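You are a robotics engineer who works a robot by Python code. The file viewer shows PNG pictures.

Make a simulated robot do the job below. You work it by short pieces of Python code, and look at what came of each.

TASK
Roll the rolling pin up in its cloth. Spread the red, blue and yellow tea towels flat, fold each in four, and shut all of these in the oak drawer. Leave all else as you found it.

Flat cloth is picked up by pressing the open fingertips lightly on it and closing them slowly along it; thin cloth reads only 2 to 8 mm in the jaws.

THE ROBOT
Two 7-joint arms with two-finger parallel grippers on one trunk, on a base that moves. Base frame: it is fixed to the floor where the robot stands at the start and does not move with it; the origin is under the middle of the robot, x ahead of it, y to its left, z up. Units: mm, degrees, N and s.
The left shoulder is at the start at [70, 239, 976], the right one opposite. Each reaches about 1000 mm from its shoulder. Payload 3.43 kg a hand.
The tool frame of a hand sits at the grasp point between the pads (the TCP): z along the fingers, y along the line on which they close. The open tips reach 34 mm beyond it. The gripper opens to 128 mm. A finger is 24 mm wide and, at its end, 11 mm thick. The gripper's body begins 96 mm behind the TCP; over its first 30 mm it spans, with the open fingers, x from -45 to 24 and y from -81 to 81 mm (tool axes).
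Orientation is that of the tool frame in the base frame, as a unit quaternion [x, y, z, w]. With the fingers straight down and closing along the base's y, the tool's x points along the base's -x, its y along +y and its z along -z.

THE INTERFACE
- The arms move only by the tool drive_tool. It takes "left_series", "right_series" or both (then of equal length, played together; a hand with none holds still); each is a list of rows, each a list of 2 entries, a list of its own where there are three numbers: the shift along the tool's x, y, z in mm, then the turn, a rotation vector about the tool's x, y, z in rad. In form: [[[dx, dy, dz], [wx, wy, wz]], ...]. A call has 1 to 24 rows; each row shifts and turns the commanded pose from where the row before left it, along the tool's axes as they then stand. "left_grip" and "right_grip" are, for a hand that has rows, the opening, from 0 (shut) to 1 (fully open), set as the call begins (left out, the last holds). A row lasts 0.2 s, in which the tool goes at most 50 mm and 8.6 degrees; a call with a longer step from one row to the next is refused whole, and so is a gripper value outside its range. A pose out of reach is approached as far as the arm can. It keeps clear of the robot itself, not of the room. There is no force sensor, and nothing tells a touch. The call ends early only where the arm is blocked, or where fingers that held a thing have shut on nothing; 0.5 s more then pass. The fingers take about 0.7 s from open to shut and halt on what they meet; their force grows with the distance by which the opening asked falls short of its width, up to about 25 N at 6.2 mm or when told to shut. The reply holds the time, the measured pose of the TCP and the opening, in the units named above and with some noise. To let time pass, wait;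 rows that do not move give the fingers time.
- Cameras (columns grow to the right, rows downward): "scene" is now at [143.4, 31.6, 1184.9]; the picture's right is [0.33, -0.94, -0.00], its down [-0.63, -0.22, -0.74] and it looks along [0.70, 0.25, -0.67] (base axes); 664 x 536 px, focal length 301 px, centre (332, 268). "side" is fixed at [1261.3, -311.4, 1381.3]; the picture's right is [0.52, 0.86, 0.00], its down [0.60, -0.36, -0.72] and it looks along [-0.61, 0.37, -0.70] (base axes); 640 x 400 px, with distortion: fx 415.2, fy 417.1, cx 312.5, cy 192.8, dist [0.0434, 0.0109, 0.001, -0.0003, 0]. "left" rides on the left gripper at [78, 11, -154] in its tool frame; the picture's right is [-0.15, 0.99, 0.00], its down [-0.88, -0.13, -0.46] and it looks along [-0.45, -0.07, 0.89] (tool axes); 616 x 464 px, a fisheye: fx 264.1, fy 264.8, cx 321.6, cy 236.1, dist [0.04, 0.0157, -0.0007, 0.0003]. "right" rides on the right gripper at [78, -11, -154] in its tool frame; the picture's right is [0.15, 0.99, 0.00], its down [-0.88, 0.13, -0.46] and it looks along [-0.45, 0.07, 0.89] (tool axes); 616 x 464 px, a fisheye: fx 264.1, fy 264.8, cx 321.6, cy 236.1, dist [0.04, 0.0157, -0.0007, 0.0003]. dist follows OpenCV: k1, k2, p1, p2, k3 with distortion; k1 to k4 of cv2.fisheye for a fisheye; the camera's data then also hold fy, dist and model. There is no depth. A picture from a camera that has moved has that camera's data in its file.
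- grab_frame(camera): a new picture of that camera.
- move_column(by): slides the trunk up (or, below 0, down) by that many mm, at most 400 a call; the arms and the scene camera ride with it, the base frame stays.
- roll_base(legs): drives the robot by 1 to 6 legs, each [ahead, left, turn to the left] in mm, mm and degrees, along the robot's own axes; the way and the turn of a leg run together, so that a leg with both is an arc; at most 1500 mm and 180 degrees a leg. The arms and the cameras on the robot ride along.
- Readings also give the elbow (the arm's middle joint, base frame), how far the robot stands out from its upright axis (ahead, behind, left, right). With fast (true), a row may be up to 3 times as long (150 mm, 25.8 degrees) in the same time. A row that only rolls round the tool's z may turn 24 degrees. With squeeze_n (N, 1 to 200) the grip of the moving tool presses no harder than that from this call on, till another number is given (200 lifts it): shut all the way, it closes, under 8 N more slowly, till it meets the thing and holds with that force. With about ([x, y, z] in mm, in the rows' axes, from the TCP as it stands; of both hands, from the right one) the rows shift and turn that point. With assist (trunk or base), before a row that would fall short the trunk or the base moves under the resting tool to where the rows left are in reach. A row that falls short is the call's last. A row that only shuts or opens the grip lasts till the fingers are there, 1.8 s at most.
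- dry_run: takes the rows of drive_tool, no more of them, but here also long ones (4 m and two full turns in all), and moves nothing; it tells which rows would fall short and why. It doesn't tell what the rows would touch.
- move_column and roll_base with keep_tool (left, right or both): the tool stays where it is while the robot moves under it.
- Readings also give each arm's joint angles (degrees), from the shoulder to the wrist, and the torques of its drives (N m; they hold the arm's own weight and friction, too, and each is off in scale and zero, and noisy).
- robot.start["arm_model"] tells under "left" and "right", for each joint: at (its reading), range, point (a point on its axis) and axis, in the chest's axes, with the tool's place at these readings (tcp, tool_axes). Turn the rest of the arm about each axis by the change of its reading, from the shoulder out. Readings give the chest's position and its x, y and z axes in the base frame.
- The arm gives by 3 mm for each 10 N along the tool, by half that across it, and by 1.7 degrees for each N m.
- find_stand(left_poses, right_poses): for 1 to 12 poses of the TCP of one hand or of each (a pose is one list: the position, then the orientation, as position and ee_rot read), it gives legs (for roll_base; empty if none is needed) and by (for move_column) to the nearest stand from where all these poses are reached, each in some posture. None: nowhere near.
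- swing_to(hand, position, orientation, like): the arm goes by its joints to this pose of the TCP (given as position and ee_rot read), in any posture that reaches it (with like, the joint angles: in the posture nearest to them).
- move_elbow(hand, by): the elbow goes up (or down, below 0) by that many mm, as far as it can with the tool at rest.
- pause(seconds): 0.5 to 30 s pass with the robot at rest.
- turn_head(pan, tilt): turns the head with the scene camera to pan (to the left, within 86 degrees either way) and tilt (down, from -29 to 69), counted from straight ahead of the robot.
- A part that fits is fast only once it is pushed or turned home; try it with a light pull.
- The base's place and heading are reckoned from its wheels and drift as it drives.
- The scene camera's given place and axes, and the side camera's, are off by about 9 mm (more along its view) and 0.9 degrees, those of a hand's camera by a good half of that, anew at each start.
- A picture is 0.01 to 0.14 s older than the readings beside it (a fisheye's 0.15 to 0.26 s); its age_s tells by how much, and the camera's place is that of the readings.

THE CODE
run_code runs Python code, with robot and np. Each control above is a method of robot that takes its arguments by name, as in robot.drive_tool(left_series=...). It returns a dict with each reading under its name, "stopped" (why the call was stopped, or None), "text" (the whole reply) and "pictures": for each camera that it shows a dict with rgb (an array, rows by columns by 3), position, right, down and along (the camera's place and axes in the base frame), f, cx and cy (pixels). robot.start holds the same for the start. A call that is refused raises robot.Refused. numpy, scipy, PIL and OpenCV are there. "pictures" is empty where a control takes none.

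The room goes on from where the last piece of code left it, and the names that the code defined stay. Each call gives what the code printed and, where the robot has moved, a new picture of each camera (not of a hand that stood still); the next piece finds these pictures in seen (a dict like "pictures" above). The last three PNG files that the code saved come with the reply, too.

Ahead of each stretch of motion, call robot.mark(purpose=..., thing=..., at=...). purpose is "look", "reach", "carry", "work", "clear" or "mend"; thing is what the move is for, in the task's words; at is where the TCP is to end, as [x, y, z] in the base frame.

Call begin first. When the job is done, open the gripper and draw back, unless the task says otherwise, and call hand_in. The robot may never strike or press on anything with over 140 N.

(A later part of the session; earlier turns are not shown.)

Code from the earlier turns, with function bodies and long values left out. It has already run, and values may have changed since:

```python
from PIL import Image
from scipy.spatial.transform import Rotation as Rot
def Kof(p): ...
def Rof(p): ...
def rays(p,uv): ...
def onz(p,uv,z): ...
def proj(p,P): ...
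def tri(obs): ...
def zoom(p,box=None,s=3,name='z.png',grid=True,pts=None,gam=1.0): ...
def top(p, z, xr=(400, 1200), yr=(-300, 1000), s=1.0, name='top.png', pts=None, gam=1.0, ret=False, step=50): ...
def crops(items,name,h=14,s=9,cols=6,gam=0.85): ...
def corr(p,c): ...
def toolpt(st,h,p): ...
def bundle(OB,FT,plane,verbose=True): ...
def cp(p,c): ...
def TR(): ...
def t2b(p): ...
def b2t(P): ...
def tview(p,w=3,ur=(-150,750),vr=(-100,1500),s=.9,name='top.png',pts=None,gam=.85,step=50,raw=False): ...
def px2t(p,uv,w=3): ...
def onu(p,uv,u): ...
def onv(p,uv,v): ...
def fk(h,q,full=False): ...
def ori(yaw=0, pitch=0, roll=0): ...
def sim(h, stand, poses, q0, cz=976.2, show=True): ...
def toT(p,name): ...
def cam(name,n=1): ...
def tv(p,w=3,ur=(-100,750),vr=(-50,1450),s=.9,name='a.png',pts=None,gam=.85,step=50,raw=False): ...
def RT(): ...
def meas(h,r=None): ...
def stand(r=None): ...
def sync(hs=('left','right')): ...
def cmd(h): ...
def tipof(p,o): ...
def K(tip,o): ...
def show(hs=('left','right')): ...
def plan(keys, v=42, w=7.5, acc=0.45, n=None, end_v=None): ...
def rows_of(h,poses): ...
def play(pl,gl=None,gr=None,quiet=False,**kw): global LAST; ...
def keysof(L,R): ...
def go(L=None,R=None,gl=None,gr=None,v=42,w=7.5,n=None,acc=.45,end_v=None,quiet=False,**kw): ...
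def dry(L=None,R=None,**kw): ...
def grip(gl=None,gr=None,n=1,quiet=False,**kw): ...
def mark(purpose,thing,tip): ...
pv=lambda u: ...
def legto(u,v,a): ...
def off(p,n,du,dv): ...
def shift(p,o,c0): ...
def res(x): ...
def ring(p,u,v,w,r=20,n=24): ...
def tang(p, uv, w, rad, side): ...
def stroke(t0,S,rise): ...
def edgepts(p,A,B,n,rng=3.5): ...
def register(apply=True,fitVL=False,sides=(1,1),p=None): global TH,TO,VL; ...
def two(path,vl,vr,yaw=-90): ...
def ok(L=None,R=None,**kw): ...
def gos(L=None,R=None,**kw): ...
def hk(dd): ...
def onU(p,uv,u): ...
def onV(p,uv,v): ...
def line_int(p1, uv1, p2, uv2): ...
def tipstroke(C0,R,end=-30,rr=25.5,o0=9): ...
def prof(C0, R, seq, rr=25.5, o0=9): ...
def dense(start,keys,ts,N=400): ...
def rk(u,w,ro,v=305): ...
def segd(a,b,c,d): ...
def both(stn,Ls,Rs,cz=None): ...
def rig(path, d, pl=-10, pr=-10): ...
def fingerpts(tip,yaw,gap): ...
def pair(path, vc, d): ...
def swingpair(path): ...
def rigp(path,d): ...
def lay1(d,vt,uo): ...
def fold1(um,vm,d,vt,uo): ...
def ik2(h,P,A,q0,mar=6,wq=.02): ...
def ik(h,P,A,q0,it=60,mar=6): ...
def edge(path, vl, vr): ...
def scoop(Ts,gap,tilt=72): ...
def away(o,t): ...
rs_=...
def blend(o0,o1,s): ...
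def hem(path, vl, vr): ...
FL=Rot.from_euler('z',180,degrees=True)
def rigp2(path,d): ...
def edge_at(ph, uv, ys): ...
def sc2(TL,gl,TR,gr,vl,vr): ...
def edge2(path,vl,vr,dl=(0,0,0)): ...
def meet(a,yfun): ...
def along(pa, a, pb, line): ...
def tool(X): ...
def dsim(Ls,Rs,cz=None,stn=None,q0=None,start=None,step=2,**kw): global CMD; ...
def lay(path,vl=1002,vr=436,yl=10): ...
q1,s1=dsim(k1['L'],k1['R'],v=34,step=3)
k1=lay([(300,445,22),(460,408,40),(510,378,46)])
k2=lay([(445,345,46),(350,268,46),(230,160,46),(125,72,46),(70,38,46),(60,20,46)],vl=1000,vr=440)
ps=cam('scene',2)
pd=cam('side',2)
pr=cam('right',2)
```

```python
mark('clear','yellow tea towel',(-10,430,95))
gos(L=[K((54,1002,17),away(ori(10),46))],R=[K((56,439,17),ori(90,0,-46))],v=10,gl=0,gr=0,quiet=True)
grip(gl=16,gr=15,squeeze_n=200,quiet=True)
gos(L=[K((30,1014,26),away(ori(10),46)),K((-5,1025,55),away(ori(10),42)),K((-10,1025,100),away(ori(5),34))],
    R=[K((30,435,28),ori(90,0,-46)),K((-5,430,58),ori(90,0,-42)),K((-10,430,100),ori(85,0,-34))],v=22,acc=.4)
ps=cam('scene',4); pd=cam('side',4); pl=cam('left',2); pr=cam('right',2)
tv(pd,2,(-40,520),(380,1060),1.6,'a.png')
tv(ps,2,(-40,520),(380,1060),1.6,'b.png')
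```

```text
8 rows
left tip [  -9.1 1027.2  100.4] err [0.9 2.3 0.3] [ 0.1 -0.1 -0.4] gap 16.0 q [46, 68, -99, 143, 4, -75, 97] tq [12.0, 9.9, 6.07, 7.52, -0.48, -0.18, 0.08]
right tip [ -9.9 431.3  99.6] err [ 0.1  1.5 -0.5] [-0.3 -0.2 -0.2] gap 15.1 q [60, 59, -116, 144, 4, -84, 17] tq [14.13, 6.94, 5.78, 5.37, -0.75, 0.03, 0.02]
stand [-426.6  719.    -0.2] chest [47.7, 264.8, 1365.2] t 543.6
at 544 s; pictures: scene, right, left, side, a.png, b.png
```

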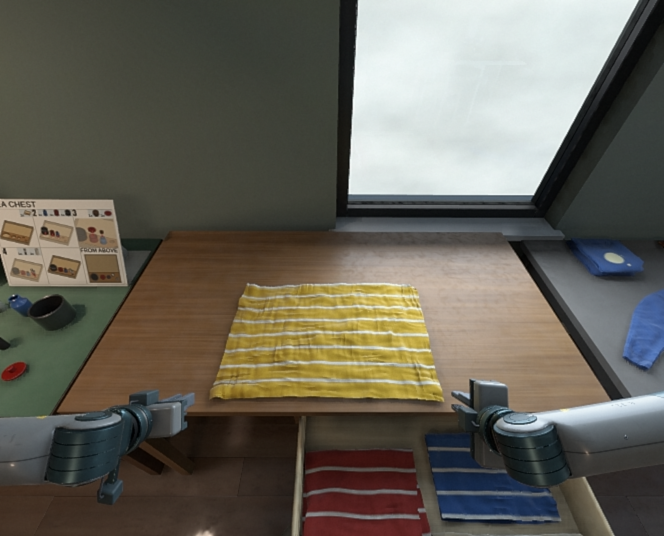

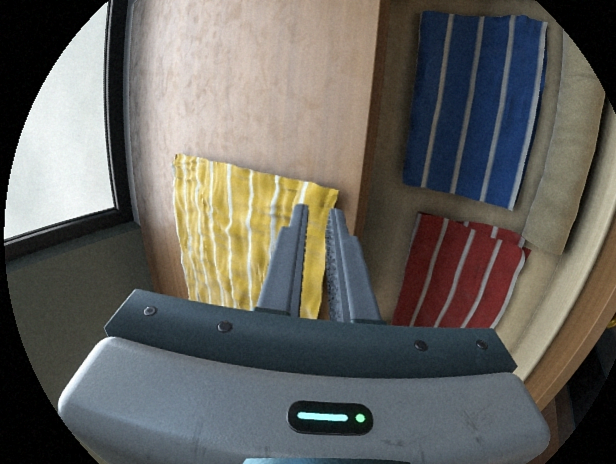

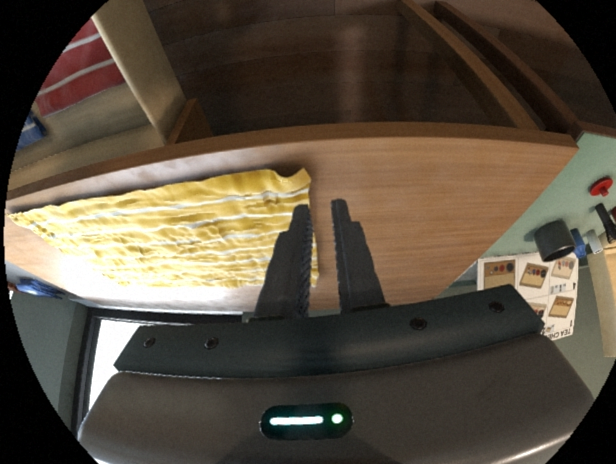

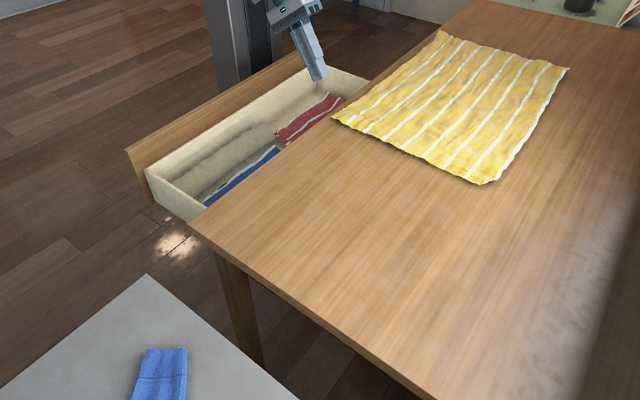

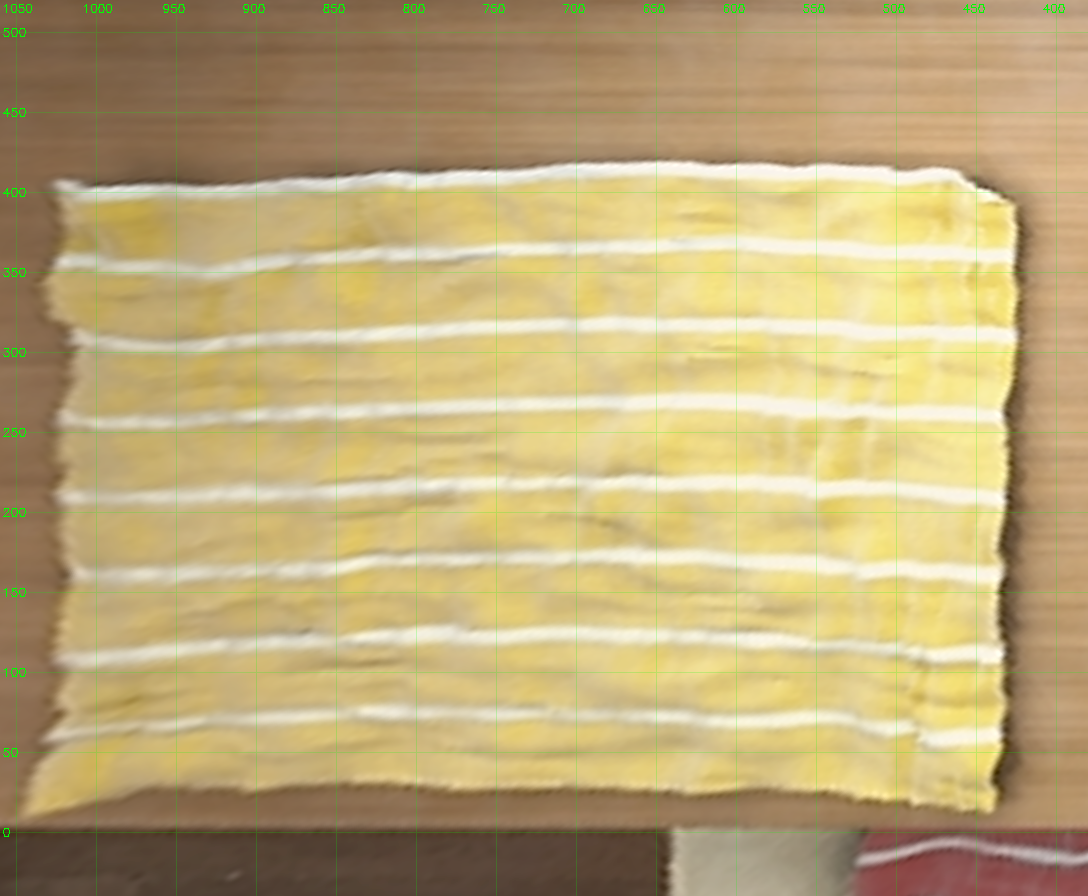

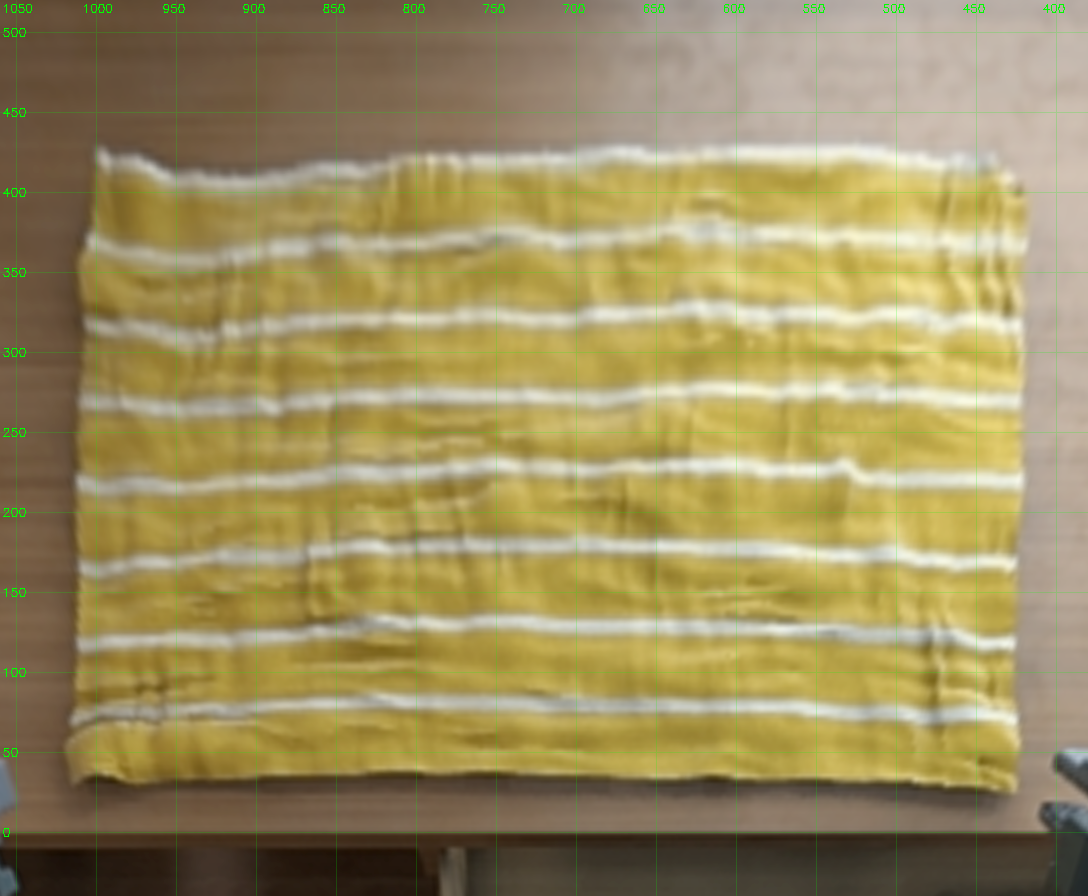

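```python
ps=cam('scene',6); pd=cam('side',6); pr=cam('right',3); pl=cam('left',3); YF=dict(s=ps,d=pd,r=pr,l=pl)
zoom(pd,(440,140,530,200),9,'t1.png'); zoom(pr,(160,140,220,200),9,'t2.png')
Image.fromarray(np.hstack([np.array(Image.open('t1.png')),np.array(Image.open('t2.png'))])).save('a.png')
zoom(pl,(230,150,330,230),9,'b.png')
cs={'FR':((416.5,287.5),(492,182)),'FL':((247.5,283),(570.5,69)),'NR':((443.5,401),(331,117)),'NL':((210,399),(439,29))}
for k,(a,b) in cs.items():
    X,e=tri([(ps,a),(pd,b)]); print(k,X.round(0),e.round(1))
zoom(ps,(190,270,470,415),4,'c.png')
Image.open('a.png').save('a.png'); Image.open('b.png').save('b.png')
```

```text
FR [405. 424.  15.] [8.8 8.8]
FL [413. 992.  14.] [0.4 0.4]
NR [ 22. 428.  10.] [0.3 0.3]
NL [  23. 1006.   20.] [1.2 1.2]
at 544 s; pictures: c.png, a.png, b.png
```

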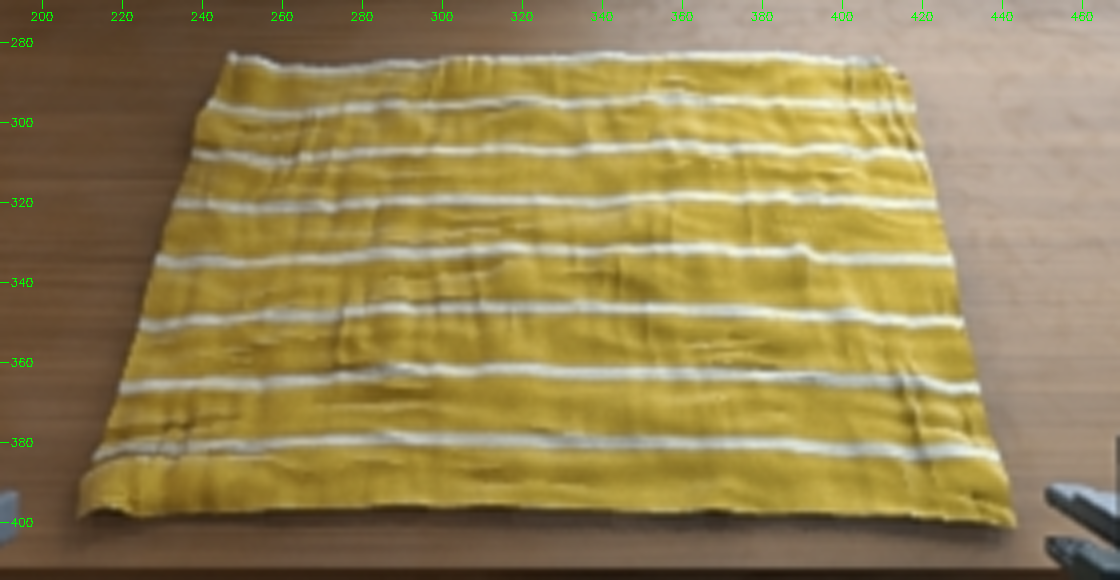

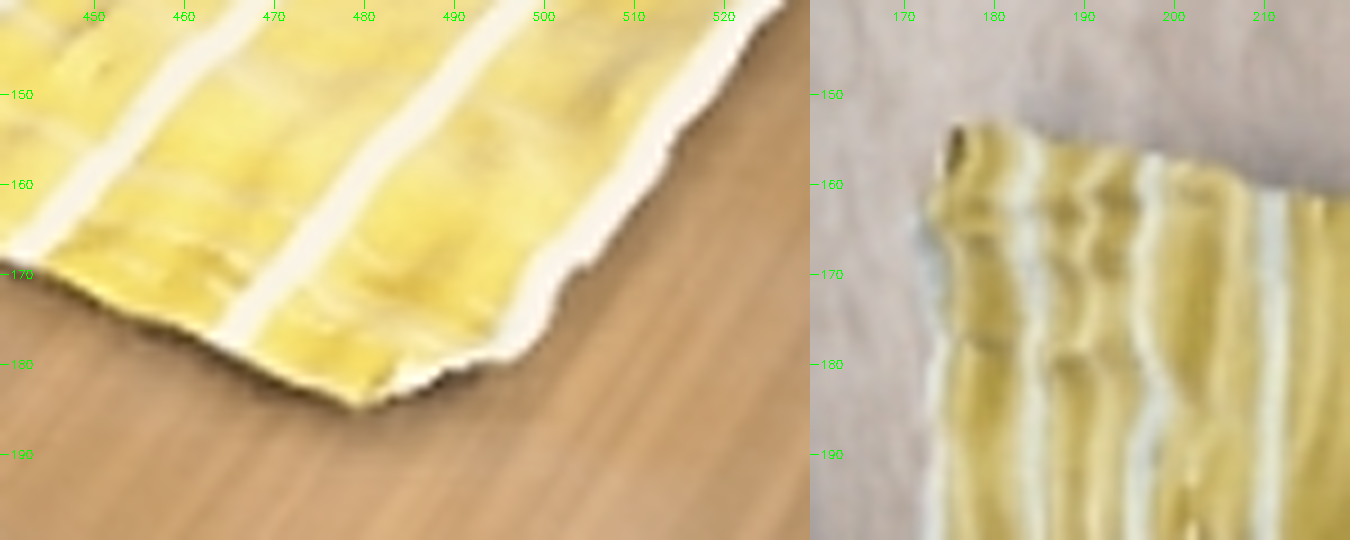

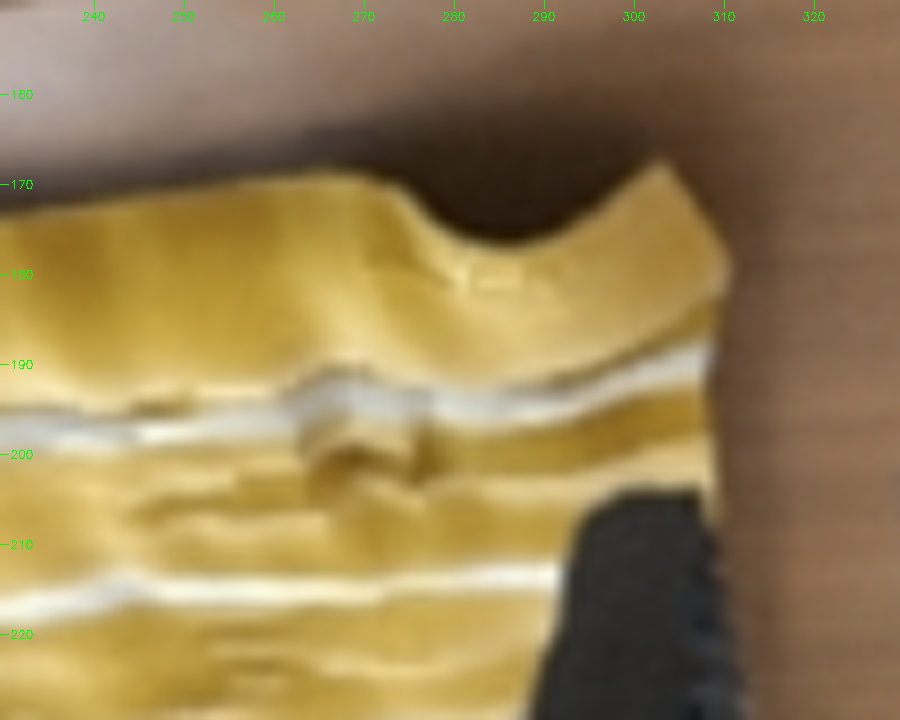

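```python
print(FL.as_rotvec())
def line(path):
    # rows (u_near,u_far,v,w,lean,pitch_far,pitch_near): hands one behind the other, closing along v; lean>0: wrists to the left
    o=lambda ln,p: Rot.from_euler('x',-ln,degrees=True)*ori(0,p)
    return dict(L=[K((uf,v,w),o(ln,pf)) for un,uf,v,w,ln,pf,pn in path],R=[K((un,v,w),o(ln,pn)) for un,uf,v,w,ln,pf,pn in path])
k=rigp2([(159,430,300,-180,28,-15,3),(162,750,15,-180,27,-1,-1)],174)
for h in 'LR':
    for p,o in k[h]: print(h,tipof(p,o).round(0),o.as_matrix()[:,2].round(2),o.as_matrix()[:,0].round(2))
k=line([(-15,333,430,300,28,15,-3)])
for h in 'LR':
    for p,o in k[h]: print(h,tipof(p,o).round(0),o.as_matrix()[:,2].round(2),o.as_matrix()[:,0].round(2))
```

```text
[0.  0.  3.1]
L [333. 430. 300.] [ 0.3 -0.5 -0.8] [1.  0.1 0.2]
L [336. 750.  15.] [ 0.  -0.5 -0.9] [1. 0. 0.]
R [-15. 430. 300.] [-0.1 -0.5 -0.9] [-1.   0.   0.1]
R [-12. 750.  15.] [ 0.  -0.5 -0.9] [-1. -0. -0.]
L [333. 430. 300.] [ 0.3 -0.5 -0.8] [-1.  -0.1 -0.2]
R [-15. 430. 300.] [-0.1 -0.5 -0.9] [-1.   0.   0.1]
at 544 s; pictures: none, as the robot has not moved
```

```python
Ls=[K((70,990,170),away(ori(3),28)),K((220,860,240),away(ori(0),18)),K((360,712,260),ori(0,10))]
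Rs=[K((40,460,160),ori(70,8,-24)),K((80,580,225),ori(35,6,-8)),K((80,719,260),ori(0,0))]
q1,s1=dsim(Ls,Rs,v=42,step=3)
for cz,su,pf in ((1165,-426.6,5),(1185,-395,0)):
    print('---',cz,su)
    stn=(su,719,-.2); dz=cz-1365
    st={h:(s1[h][0]+[su+426.6,0,dz],s1[h][1]) for h in s1}
    kp=dict(L=[K((396,712,0),ori(0,pf))],R=[K((52,719.5,0),ori(0,0))])
    q2,s2_=dsim(kp['L'],kp['R'],cz=cz,stn=stn,q0=q1,start=st,step=9)
    kl=line([(50,396,690,130,3,pf+3,-1),(30,378,590,270,14,12,-4),(5,353,490,315,24,16,-7),(-12,336,432,300,28,16,-8),(-18,330,440,280,28,16,-8),(-18,330,505,262,28,13,-6),(-15,333,624,140,27,8,-2),(-12,336,750,15,27,1,1)])
    q3,s3=dsim(kl['L'],kl['R'],cz=cz,stn=stn,q0=q2,start=s2_,step=3)
```

```text
0 [   2. 1021.  112.] [  65.   65. -118.  138.    8.  -69.  104.] 27 | [ -1. 433. 110.] [ 48.  61. -97. 138.  12. -79.   7.] 31 sep 588 d 590
3 [ 82. 983. 177.] [ 102.   48. -139.  137.   33.  -63.  112.] 0 | [ 45. 466. 167.] [ 48.  54. -72. 138.  39. -92.  11.] 12 sep 518 d 509
6 [164. 914. 221.] [ 109.   35. -134.  123.   60.  -55.  100.] 0 | [ 73. 529. 205.] [  54.   40.  -66.  132.   53. -108.   31.] 0 sep 397 d 375
9 [246. 835. 245.] [ 108.   23. -127.  101.   84.  -54.   80.] 0 | [ 81. 603. 233.] [  65.   30.  -71.  123.   66. -109.   56.] 0 sep 285 d 251
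12 [325. 751. 258.] [ 101.    9. -119.   72.   99.  -62.   61.] 0 | [ 81. 682. 254.] [  69.   19.  -72.  114.   73. -109.   80.] 0 sep 254 d 195
14 [360. 712. 260.] [  97.    1. -116.   53.  104.  -68.   51.] 0 | [ 80. 719. 260.] [  69.   15.  -71.  110.   75. -109.   89.] 0 sep 280 d 157
--- 1165 -426.6
0 [369. 712.  45.] [  94.   -1. -116.   47.  105.  -69.   46.] 0 | [ 73. 719.  45.] [  68.   15.  -72.  110.   73. -108.   89.] 0 sep 296 d 160
2 [396. 712.   0.] [  84.  -14. -112.   10.  107.  -76.   24.] 5 | [ 52. 720.   0.] [  64.   16.  -75.  113.   69. -106.   90.] 0 sep 344 d 103
0 [396. 711.  18.] [  85.  -14. -112.   10.  107.  -77.   24.] 2 | [ 52. 718.  18.] [  65.   15.  -74.  113.   71. -107.   91.] 0 sep 344 d 100
3 [396. 689. 132.] [  94.  -16. -110.    8.  111.  -83.   24.] 6 | [ 50. 689. 132.] [  81.   18.  -74.  115.   89. -109.   96.] 0 sep 346 d 97
6 [386. 627. 236.] [101.  -9. -95.  29. 103. -82.  39.] 0 | [ 38. 626. 236.] [ 100.   23.  -80.  115.  108. -109.   95.] 0 sep 348 d 158
9 [362. 526. 307.] [106. -13. -90.  30. 105. -77.  47.] 0 | [ 15. 526. 307.] [ 119.   31.  -95.  116.  121. -109.   86.] 0 sep 348 d 164
12 [330. 439. 281.] [103. -15. -91.  39. 104. -65.  59.] 0 | [-18. 439. 281.] [ 126.   38. -108.  126.  120. -107.   83.] 0 sep 348 d 180
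15 [331. 547. 231.] [ 99.   1. -92.  58. 105. -64.  59.] 0 | [-17. 547. 231.] [ 121.   22. -107.  124.  119.  -98.   95.] 0 sep 348 d 212
18 [333. 625. 139.] [ 92.  10. -94.  64. 104. -62.  53.] 0 | [-15. 625. 139.] [ 112.    9. -111.  121.  110.  -90.  104.] 0 sep 348 d 225
21 [335. 711.  53.] [ 85.  17. -94.  62. 107. -63.  41.] 0 | [-13. 711.  53.] [ 103.   -5. -115.  110.  104.  -87.  108.] 0 sep 348 d 216
23 [336. 750.  15.] [ 82.  19. -93.  58. 108. -64.  34.] 0 | [-12. 750.  15.] [  99.  -11. -117.  103.  101.  -86.  108.] 0 sep 348 d 203
--- 1185 -395
0 [392. 712.  67.] [  95.   -0. -116.   50.  105.  -69.   48.] 0 | [102. 719.  67.] [  68.   15.  -72.  111.   74. -108.   90.] 0 sep 291 d 164
3 [396. 712.   0.] [  82.  -14. -113.   10.  109.  -79.   24.] 1 | [ 52. 720.   0.] [  61.   16.  -77.  117.   67. -106.   94.] 0 sep 344 d 116
0 [396. 711.  18.] [  85.  -11. -113.   19.  109.  -78.   29.] 0 | [ 52. 718.  18.] [  62.   16.  -76.  118.   69. -107.   95.] 0 sep 344 d 139
3 [396. 689. 132.] [  96.   -5. -110.   35.  111.  -80.   38.] 0 | [ 50. 689. 132.] [  78.   17.  -74.  121.   88. -109.  102.] 0 sep 346 d 178
6 [386. 627. 236.] [ 105.   -3. -106.   45.  113.  -75.   48.] 0 | [ 38. 626. 236.] [  96.   22.  -78.  121.  108. -109.  102.] 0 sep 348 d 192
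9 [362. 526. 307.] [ 109.   -7. -102.   49.  113.  -68.   57.] 0 | [ 15. 526. 307.] [ 115.   31.  -91.  123.  122. -109.   93.] 0 sep 348 d 190
12 [330. 439. 281.] [ 107.  -11. -102.   54.  111.  -57.   67.] 0 | [-18. 439. 281.] [ 122.   39. -104.  132.  120. -107.   90.] 0 sep 348 d 197
15 [331. 547. 231.] [ 104.    4. -103.   68.  111.  -55.   64.] 0 | [-17. 547. 231.] [ 117.   22. -104.  130.  118.  -98.  102.] 0 sep 348 d 227
18 [333. 625. 139.] [  97.   12. -106.   73.  109.  -52.   58.] 0 | [-15. 625. 139.] [ 107.    8. -109.  125.  108.  -92.  111.] 0 sep 348 d 244
21 [335. 711.  53.] [  89.   19. -105.   71.  112.  -53.   44.] 0 | [-13. 711.  53.] [  99.   -6. -113.  113.  101.  -89.  114.] 0 sep 348 d 245
23 [336. 750.  15.] [  85.   22. -104.   68.  114.  -55.   37.] 0 | [-12. 750.  15.] [  95.  -11. -116.  106.   98.  -88.  114.] 0 sep 348 d 238
at 544 s; pictures: none, as the robot has not moved
```

```python
Ls=[K((45,1010,140),away(ori(4),32)),K((170,890,215),away(ori(0),20)),K((320,735,240),ori(0,6))]
Rs=[K((35,445,135),ori(78,3,-30)),K((60,560,205),ori(40,3,-10)),K((20,700,240),ori(0,-6))]
q1,s1=dsim(Ls,Rs,v=42,step=3)
for cz,su in ((1200,-357),(1220,-340)):
    print('---',cz,su)
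    stn=(su,719,-.2); dz=cz-1365
    st={h:(s1[h][0]+[su+426.6,0,dz],s1[h][1]) for h in s1}
    kp=dict(L=[K((396,712,0),ori(0,0))],R=[K((52,719.5,0),ori(0,0))])
    q2,s2_=dsim(kp['L'],kp['R'],cz=cz,stn=stn,q0=q1,start=st,step=9)
    kl=line([(50,396,690,130,3,1,-4),(30,378,590,270,14,5,-12),(5,353,490,315,24,8,-18),(-12,336,432,300,28,8,-22),(-18,330,440,280,28,8,-22),(-18,330,505,262,28,7,-20),(-15,333,624,140,27,4,-10),(-12,336,750,15,27,1,0)])
    q3,s3=dsim(kl['L'],kl['R'],cz=cz,stn=stn,q0=q2,start=s2_,step=3)
```

```text
0 [   4. 1022.  110.] [  63.   65. -115.  138.    8.  -69.  103.] 25 | [  3. 433. 109.] [ 49.  60. -98. 138.  11. -80.   7.] 28 sep 590 d 588
3 [ 81. 987. 165.] [  95.   52. -133.  137.   30.  -67.  109.] 0 | [ 48. 467. 158.] [ 49.  51. -75. 138.  35. -97.  12.] 7 sep 521 d 494
6 [141. 922. 204.] [ 102.   40. -128.  127.   54.  -62.  100.] 0 | [ 61. 530. 193.] [  57.   39.  -71.  132.   54. -109.   34.] 0 sep 400 d 364
9 [209. 851. 225.] [ 103.   28. -122.  108.   76.  -59.   85.] 0 | [ 55. 596. 217.] [  65.   30.  -74.  124.   69. -109.   59.] 0 sep 298 d 251
12 [284. 773. 238.] [  98.   15. -115.   81.   94.  -65.   65.] 0 | [ 35. 666. 235.] [  67.   21.  -73.  118.   78. -109.   83.] 0 sep 271 d 213
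14 [320. 735. 240.] [  95.    7. -112.   63.  100.  -70.   55.] 0 | [ 20. 700. 240.] [  66.   18.  -71.  116.   80. -109.   94.] 0 sep 302 d 207
--- 1200 -357
0 [391. 731.  62.] [  94.    6. -112.   60.  100.  -70.   54.] 0 | [ 83. 703.  62.] [  65.   17.  -73.  118.   77. -108.   95.] 0 sep 309 d 213
3 [396. 712.   0.] [  86.   -2. -111.   43.  103.  -73.   43.] 0 | [ 52. 720.   0.] [  59.   16.  -80.  122.   65. -106.   99.] 0 sep 344 d 218
0 [396. 711.  18.] [  87.   -1. -111.   45.  103.  -74.   44.] 0 | [ 52. 718.  18.] [  60.   16.  -78.  122.   68. -107.  100.] 0 sep 344 d 220
3 [396. 689. 132.] [  96.    0. -107.   49.  107.  -79.   47.] 0 | [ 50. 689. 132.] [  75.   17.  -74.  124.   90. -109.  106.] 0 sep 346 d 217
6 [386. 627. 236.] [ 103.   -1. -101.   51.  111.  -79.   51.] 0 | [ 38. 626. 236.] [  92.   22.  -76.  123.  112. -109.  106.] 0 sep 348 d 205
9 [362. 526. 307.] [106.  -6. -96.  51. 113. -74.  57.] 0 | [ 14. 526. 307.] [ 111.   32.  -90.  124.  129. -109.   97.] 0 sep 348 d 191
12 [330. 439. 281.] [104.  -9. -96.  55. 111. -63.  65.] 0 | [-18. 439. 281.] [ 118.   40. -106.  130.  129. -107.   92.] 0 sep 348 d 184
15 [331. 547. 231.] [101.   6. -98.  72. 109. -59.  66.] 0 | [-17. 547. 231.] [ 113.   22. -105.  128.  125.  -96.  103.] 0 sep 348 d 213
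18 [333. 625. 139.] [  94.   14. -101.   78.  106.  -55.   61.] 0 | [-15. 625. 139.] [ 105.    8. -110.  125.  113.  -88.  112.] 0 sep 348 d 242
21 [335. 711.  53.] [  87.   22. -103.   79.  106.  -53.   51.] 0 | [-13. 711.  53.] [  98.   -7. -115.  115.  102.  -86.  118.] 0 sep 348 d 259
23 [336. 750.  15.] [  83.   25. -103.   77.  107.  -53.   45.] 0 | [-12. 750.  15.] [  94.  -14. -118.  109.   99.  -85.  119.] 0 sep 348 d 261
--- 1220 -340
0 [405. 731.  79.] [  94.    6. -112.   61.  100.  -70.   54.] 0 | [ 97. 703.  79.] [  64.   17.  -73.  118.   77. -108.   95.] 0 sep 309 d 214
3 [396. 712.   0.] [  85.   -0. -112.   48.  102.  -70.   48.] 0 | [ 52. 720.   0.] [  57.   16.  -82.  123.   62. -105.  101.] 0 sep 344 d 239
0 [396. 711.  18.] [  87.    1. -112.   50.  102.  -71.   48.] 0 | [ 52. 718.  18.] [  58.   16.  -80.  124.   65. -107.  102.] 0 sep 344 d 239
3 [396. 689. 132.] [  96.    2. -108.   56.  106.  -76.   51.] 0 | [ 50. 689. 132.] [  72.   17.  -76.  127.   87. -109.  109.] 0 sep 346 d 234
6 [386. 627. 236.] [ 102.    2. -102.   58.  110.  -76.   55.] 0 | [ 38. 626. 236.] [  89.   22.  -76.  126.  111. -109.  110.] 0 sep 348 d 220
9 [362. 526. 307.] [106.  -3. -97.  58. 111. -71.  62.] 0 | [ 14. 526. 307.] [ 106.   32.  -86.  127.  128. -109.  102.] 0 sep 348 d 202
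12 [330. 439. 281.] [103.  -8. -97.  62. 108. -60.  70.] 0 | [-18. 439. 281.] [ 112.   41. -102.  134.  127. -107.   97.] 0 sep 348 d 191
15 [331. 547. 231.] [100.   7. -99.  77. 106. -57.  69.] 0 | [-17. 547. 231.] [ 108.   22. -102.  132.  123.  -97.  108.] 0 sep 348 d 220
18 [333. 625. 139.] [  93.   15. -103.   82.  103.  -53.   64.] 0 | [-15. 625. 139.] [  99.    8. -108.  127.  109.  -91.  117.] 0 sep 348 d 250
21 [335. 711.  53.] [  86.   23. -104.   82.  103.  -50.   53.] 0 | [-13. 711.  53.] [  92.   -7. -114.  116.   99.  -89.  122.] 0 sep 348 d 269
23 [336. 750.  15.] [  82.   26. -104.   80.  104.  -50.   47.] 0 | [-12. 750.  15.] [  89.  -13. -117.  110.   95.  -88.  122.] 0 sep 348 d 272
at 544 s; pictures: none, as the robot has not moved
```

```python
Ls=[K((55,1005,135),away(ori(4),31)),K((175,880,210),away(ori(0),18)),K((326,712,235),ori(0,0))]
Rs=[K((38,447,128),ori(78,3,-27)),K((52,565,200),ori(40,2,-9)),K((-16,719,235),ori(0,0))]
mark('reach','yellow tea towel',(396,712,0))
gos(L=Ls,R=Rs,v=42,gl=52,gr=52)
LAST=robot.roll_base(legs=[legto(-357,719,0)]); sync()
LAST=robot.move_column(by=-165); sync(); show()
pl=cam('left',3); pr=cam('right',3); ps=cam('scene',3)
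tv(pl,5,(150,470),(400,1040),1.8,'a.png')
tv(pr,5,(-60,200),(400,1040),1.8,'b.png')
```

```text
15 rows
left tip [325.8 712.9 234.7] err [-0.2  1.  -0.3] [-0.1  0.1 -0.1] gap 51.8 q [82, 2, -82, 50, 79, -91, 48] tq [32.44, -1.12, 8.57, 3.25, -0.02, -0.09, 0.16]
right tip [-14.2 720.  233.6] err [ 1.8  0.9 -1.4] [ 0.1 -0.1 -0.2] gap 52.1 q [76, 16, -86, 125, 78, -98, 108] tq [24.75, 0.48, 9.72, 1.6, -0.16, 0.31, -0.03]
stand [-426.6  719.    -0.2] chest [51.0, 265.6, 1364.5] t 547.9
left tip [395.6 714.6  70.2] err [0. 0. 0.] [0. 0. 0.] gap 51.8 q [82, 2, -82, 50, 78, -91, 48] tq [32.21, -2.43, 7.45, 2.98, 0.01, 0.08, 0.02]
right tip [ 55.8 720.5  69.1] err [0. 0. 0.] [0. 0. 0.] gap 52.1 q [76, 16, -86, 125, 78, -98, 108] tq [23.57, -0.13, 9.4, 1.25, -0.23, 0.36, -0.09]
stand [-354.9  720.    -0.1] chest [115.3, 291.4, 1200.2] t 552.5
at 552 s; pictures: scene, right, left, side, a.png, b.png
```

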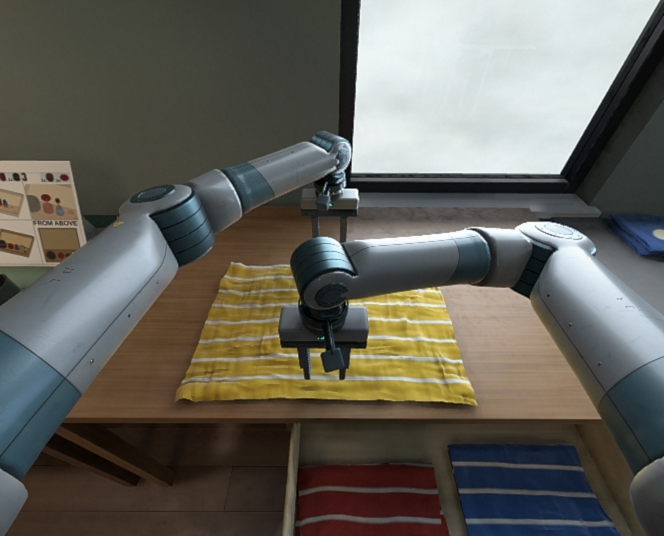

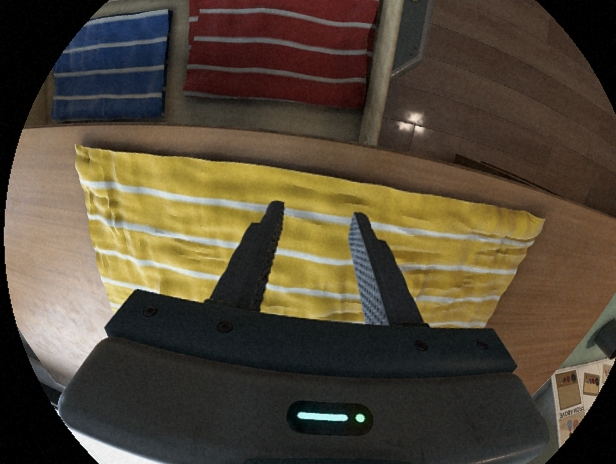

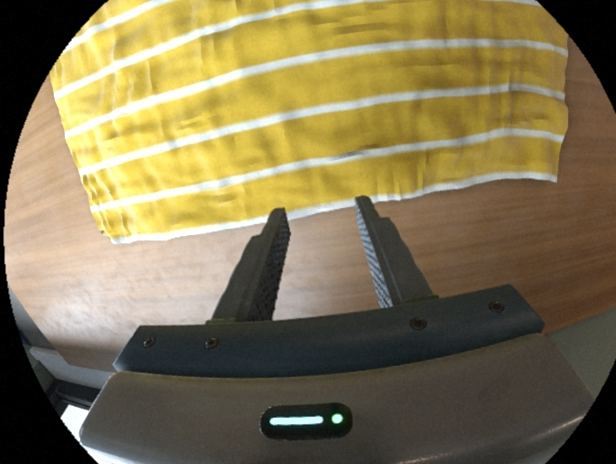

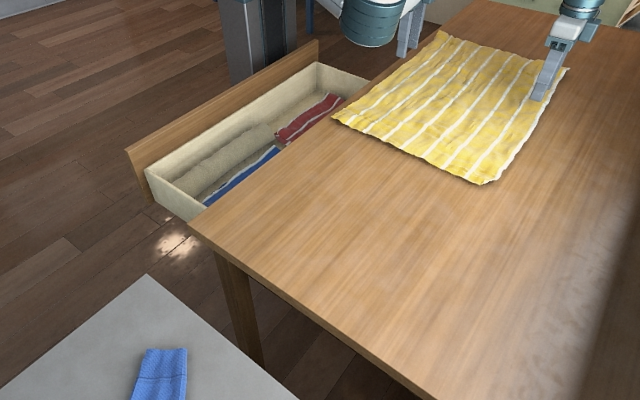

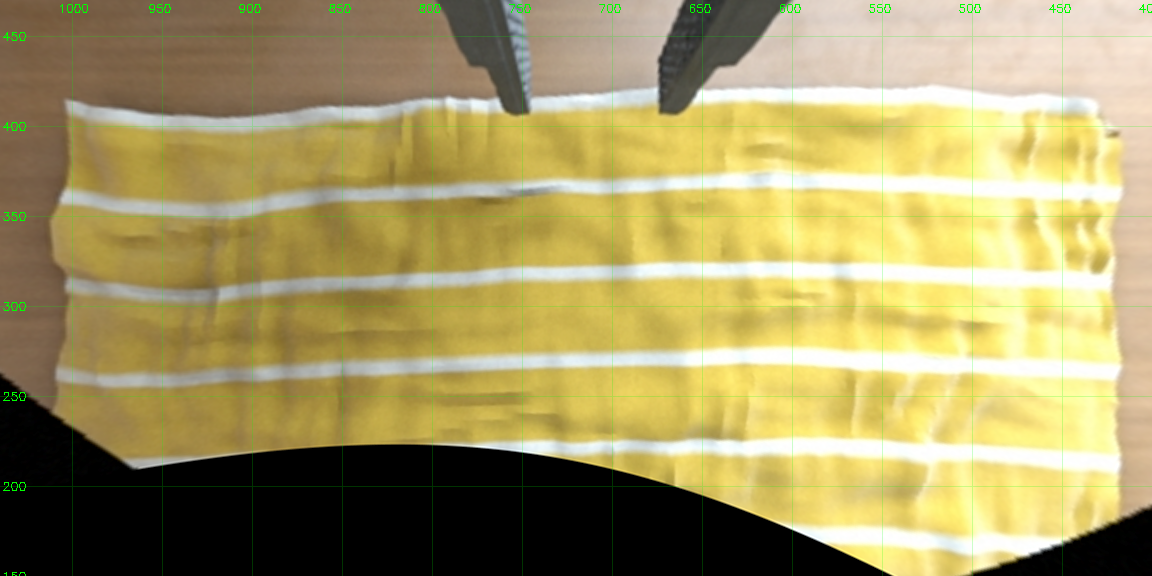

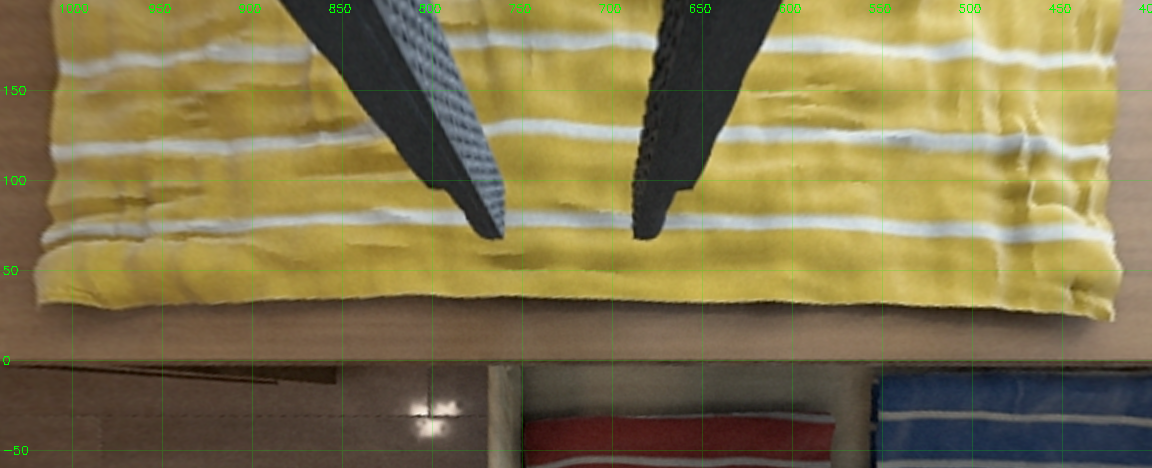

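```python
gos(L=[K((397,711,0.3),ori(-1,0))],R=[K((55,718,0.3),ori(-1,0))],v=24,acc=.4,end_v=.25)
grip(gl=0,gr=0,squeeze_n=24)
pl=cam('left',2); pr=cam('right',2)
Image.fromarray(np.hstack([rs_(pl,(240,120,400,260),4),rs_(pr,(240,120,400,260),4)])).save('a.png')
```

```text
6 rows
left tip [397.5 711.    3.4] err [0.4 0.  3.1] [-0.  -0.2  0.2] gap 51.8 q [77, 0, -82, 44, 75, -86, 44] tq [27.74, -3.97, 5.45, 3.68, 0.36, 0.22, 0.08]
right tip [ 54.9 718.9   3.2] err [-0.1  0.9  2.9] [-0.  0. -0.] gap 52.1 q [70, 17, -90, 122, 70, -95, 106] tq [19.44, 0.27, 6.26, 1.79, -0.08, 0.81, 0.02]
stand [-354.9  720.    -0.1] chest [114.1, 290.9, 1200.6] t 554.0
1 rows
left tip [397.3 710.5   3.3] err [ 0.  -0.5  3. ] [ 0.  -0.5 -0. ] gap 2.5 q [77, 0, -82, 45, 75, -86, 44] tq [28.05, -2.58, 5.47, 3.07, 0.16, -0.17, 0.07]
right tip [ 55.  718.6   3.1] err [0.1 0.5 2.8] [0.1 0.1 0.1] gap 7.3 q [70, 17, -90, 122, 70, -95, 105] tq [19.92, 0.25, 6.69, 1.15, -0.35, 0.6, 0.02]
stand [-354.9  720.    -0.1] chest [114.1, 290.7, 1200.2] t 559.1
at 559 s; pictures: scene, right, left, side, a.png
```

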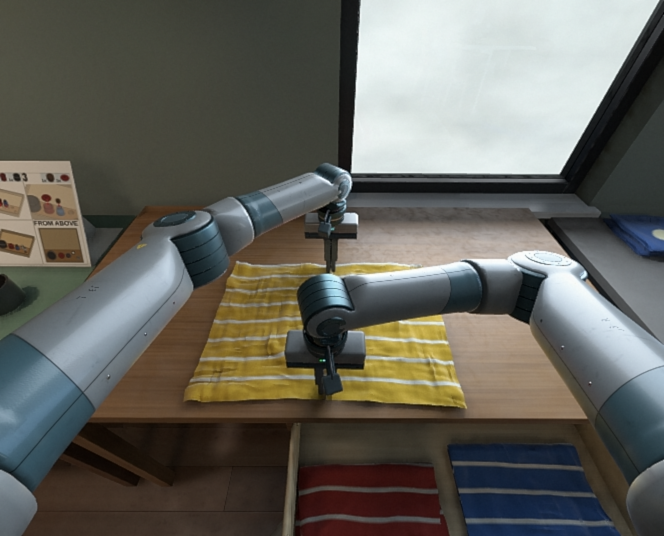

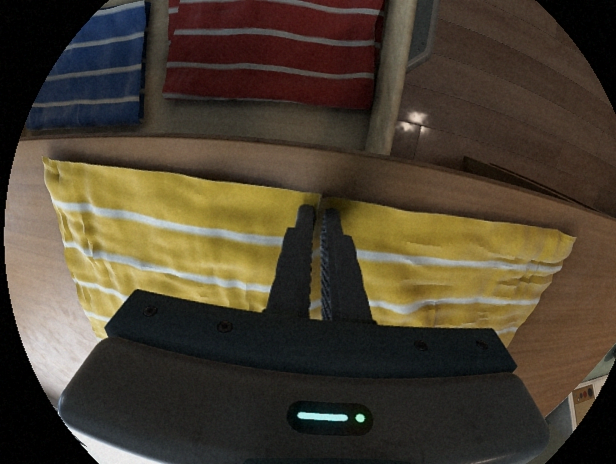

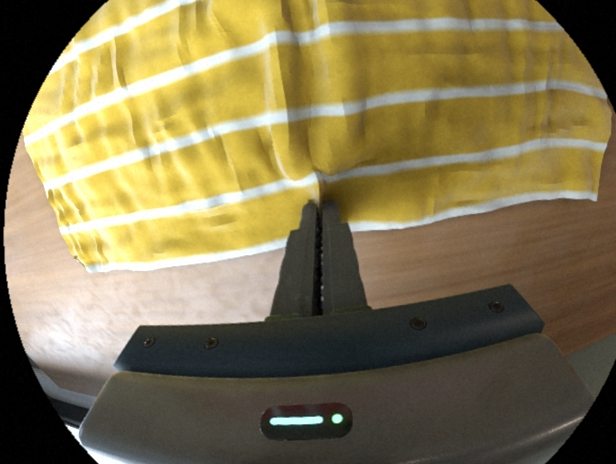

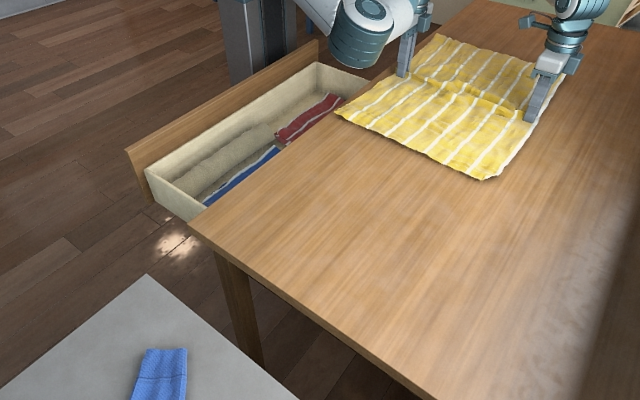

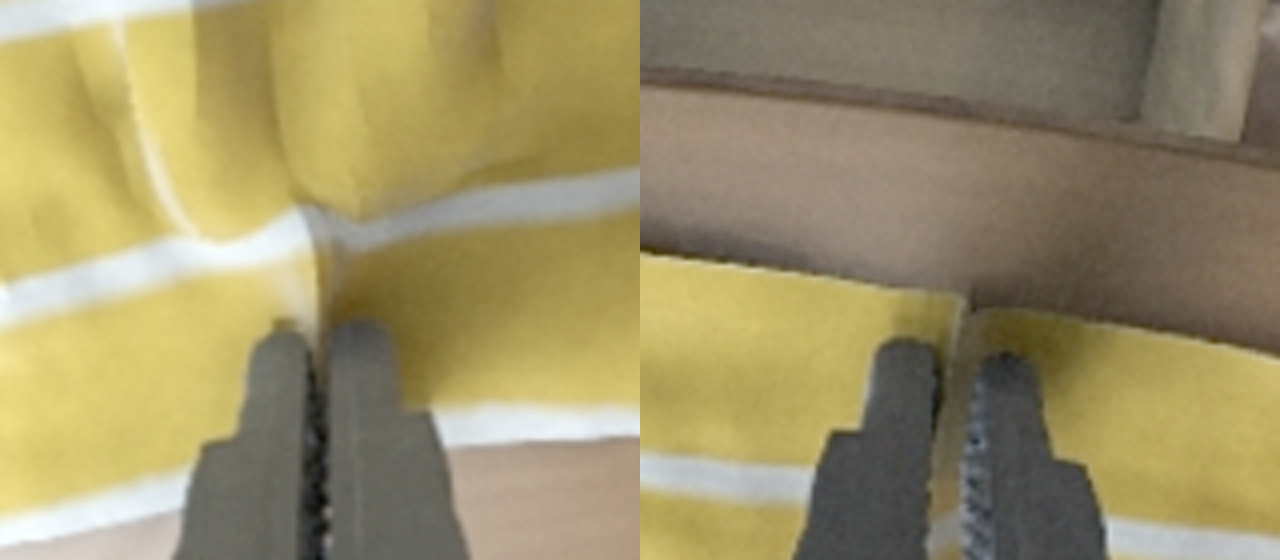

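```python
mark('work','yellow tea towel',(-12,750,15))
gos(L=[K((397,711,3.5),ori(-1,0))],R=[K((55,718,3.5),ori(-1,0))],v=2,gl=0,gr=0)
pl=cam('left',1); pr=cam('right',1)
Image.fromarray(np.hstack([rs_(pl,(240,120,400,260),4),rs_(pr,(240,120,400,260),4)])).save('a.png')
```

```text
3 rows
left tip [397.2 710.8   3.5] err [ 0.  -0.1  0. ] [-0.1 -0.3 -0. ] gap 2.5 q [77, 0, -82, 45, 75, -86, 44] tq [30.78, -2.9, 6.57, 3.15, -0.01, -0.14, 0.1]
right tip [ 55.  719.    3.3] err [ 0.1  1.  -0.2] [0.2 0.2 0.1] gap 6.2 q [70, 17, -90, 123, 70, -95, 105] tq [22.17, 0.72, 8.47, 2.02, -0.24, 0.07, 0.02]
stand [-355.   720.    -0.1] chest [115.0, 291.3, 1200.0] t 560.0
at 560 s; pictures: scene, side, a.png
```

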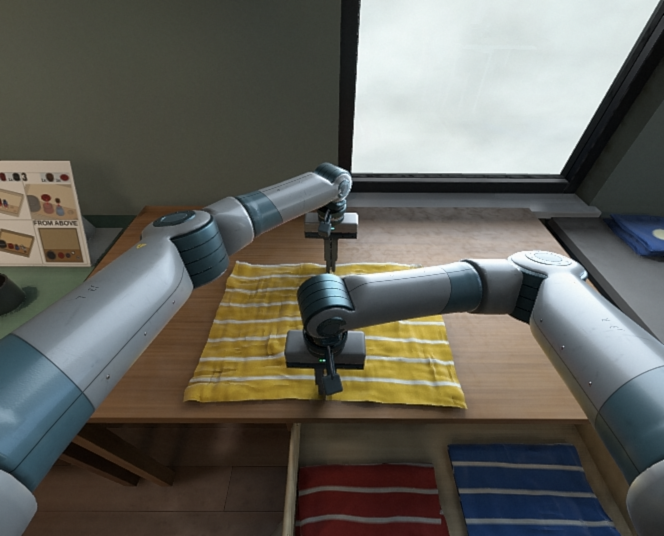

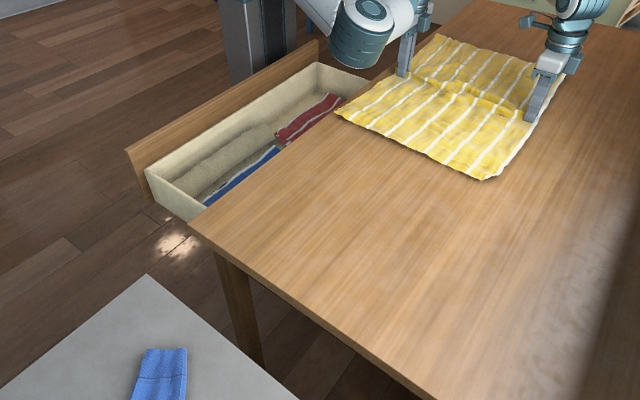

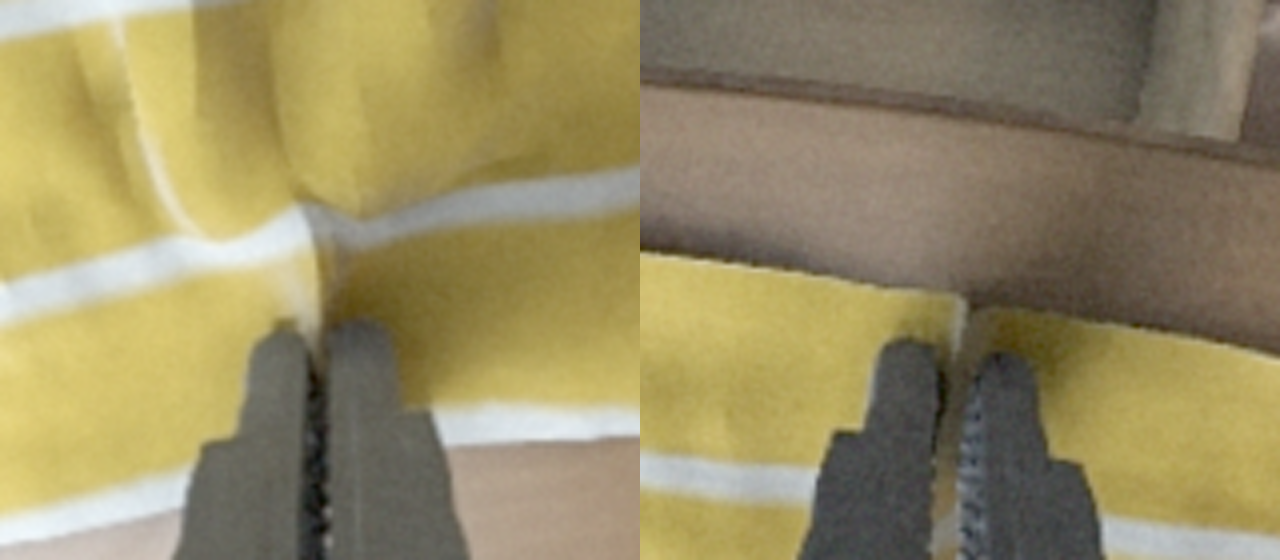

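```python
gos(L=[K((397,711,18),ori(-1,0))],R=[K((55,718,18),ori(-1,0))],v=4,gl=0,gr=0)
pl=cam('left',1); pr=cam('right',1)
Image.fromarray(np.hstack([rs_(pl,(240,120,400,260),4),rs_(pr,(240,120,400,260),4)])).save('a.png')
```

```text
5 rows
left tip [397.1 711.2  17.8] err [-0.1  0.2 -0.2] [-0.1 -0.3 -0. ] gap 2.5 q [78, 0, -82, 47, 75, -87, 45] tq [32.76, -2.82, 7.42, 2.82, 0.12, -0.16, 0.03]
right tip [ 54.9 717.8  17.4] err [-0.  -0.3 -0.6] [ 0.2  0.2 -0. ] gap 2.5 q [71, 17, -89, 124, 72, -96, 106] tq [24.09, -0.03, 9.84, 2.29, -0.01, 0.31, 0.0]
stand [-354.9  720.    -0.1] chest [115.4, 291.5, 1200.1] t 561.4
at 561 s; pictures: scene, right, left, side, a.png
```

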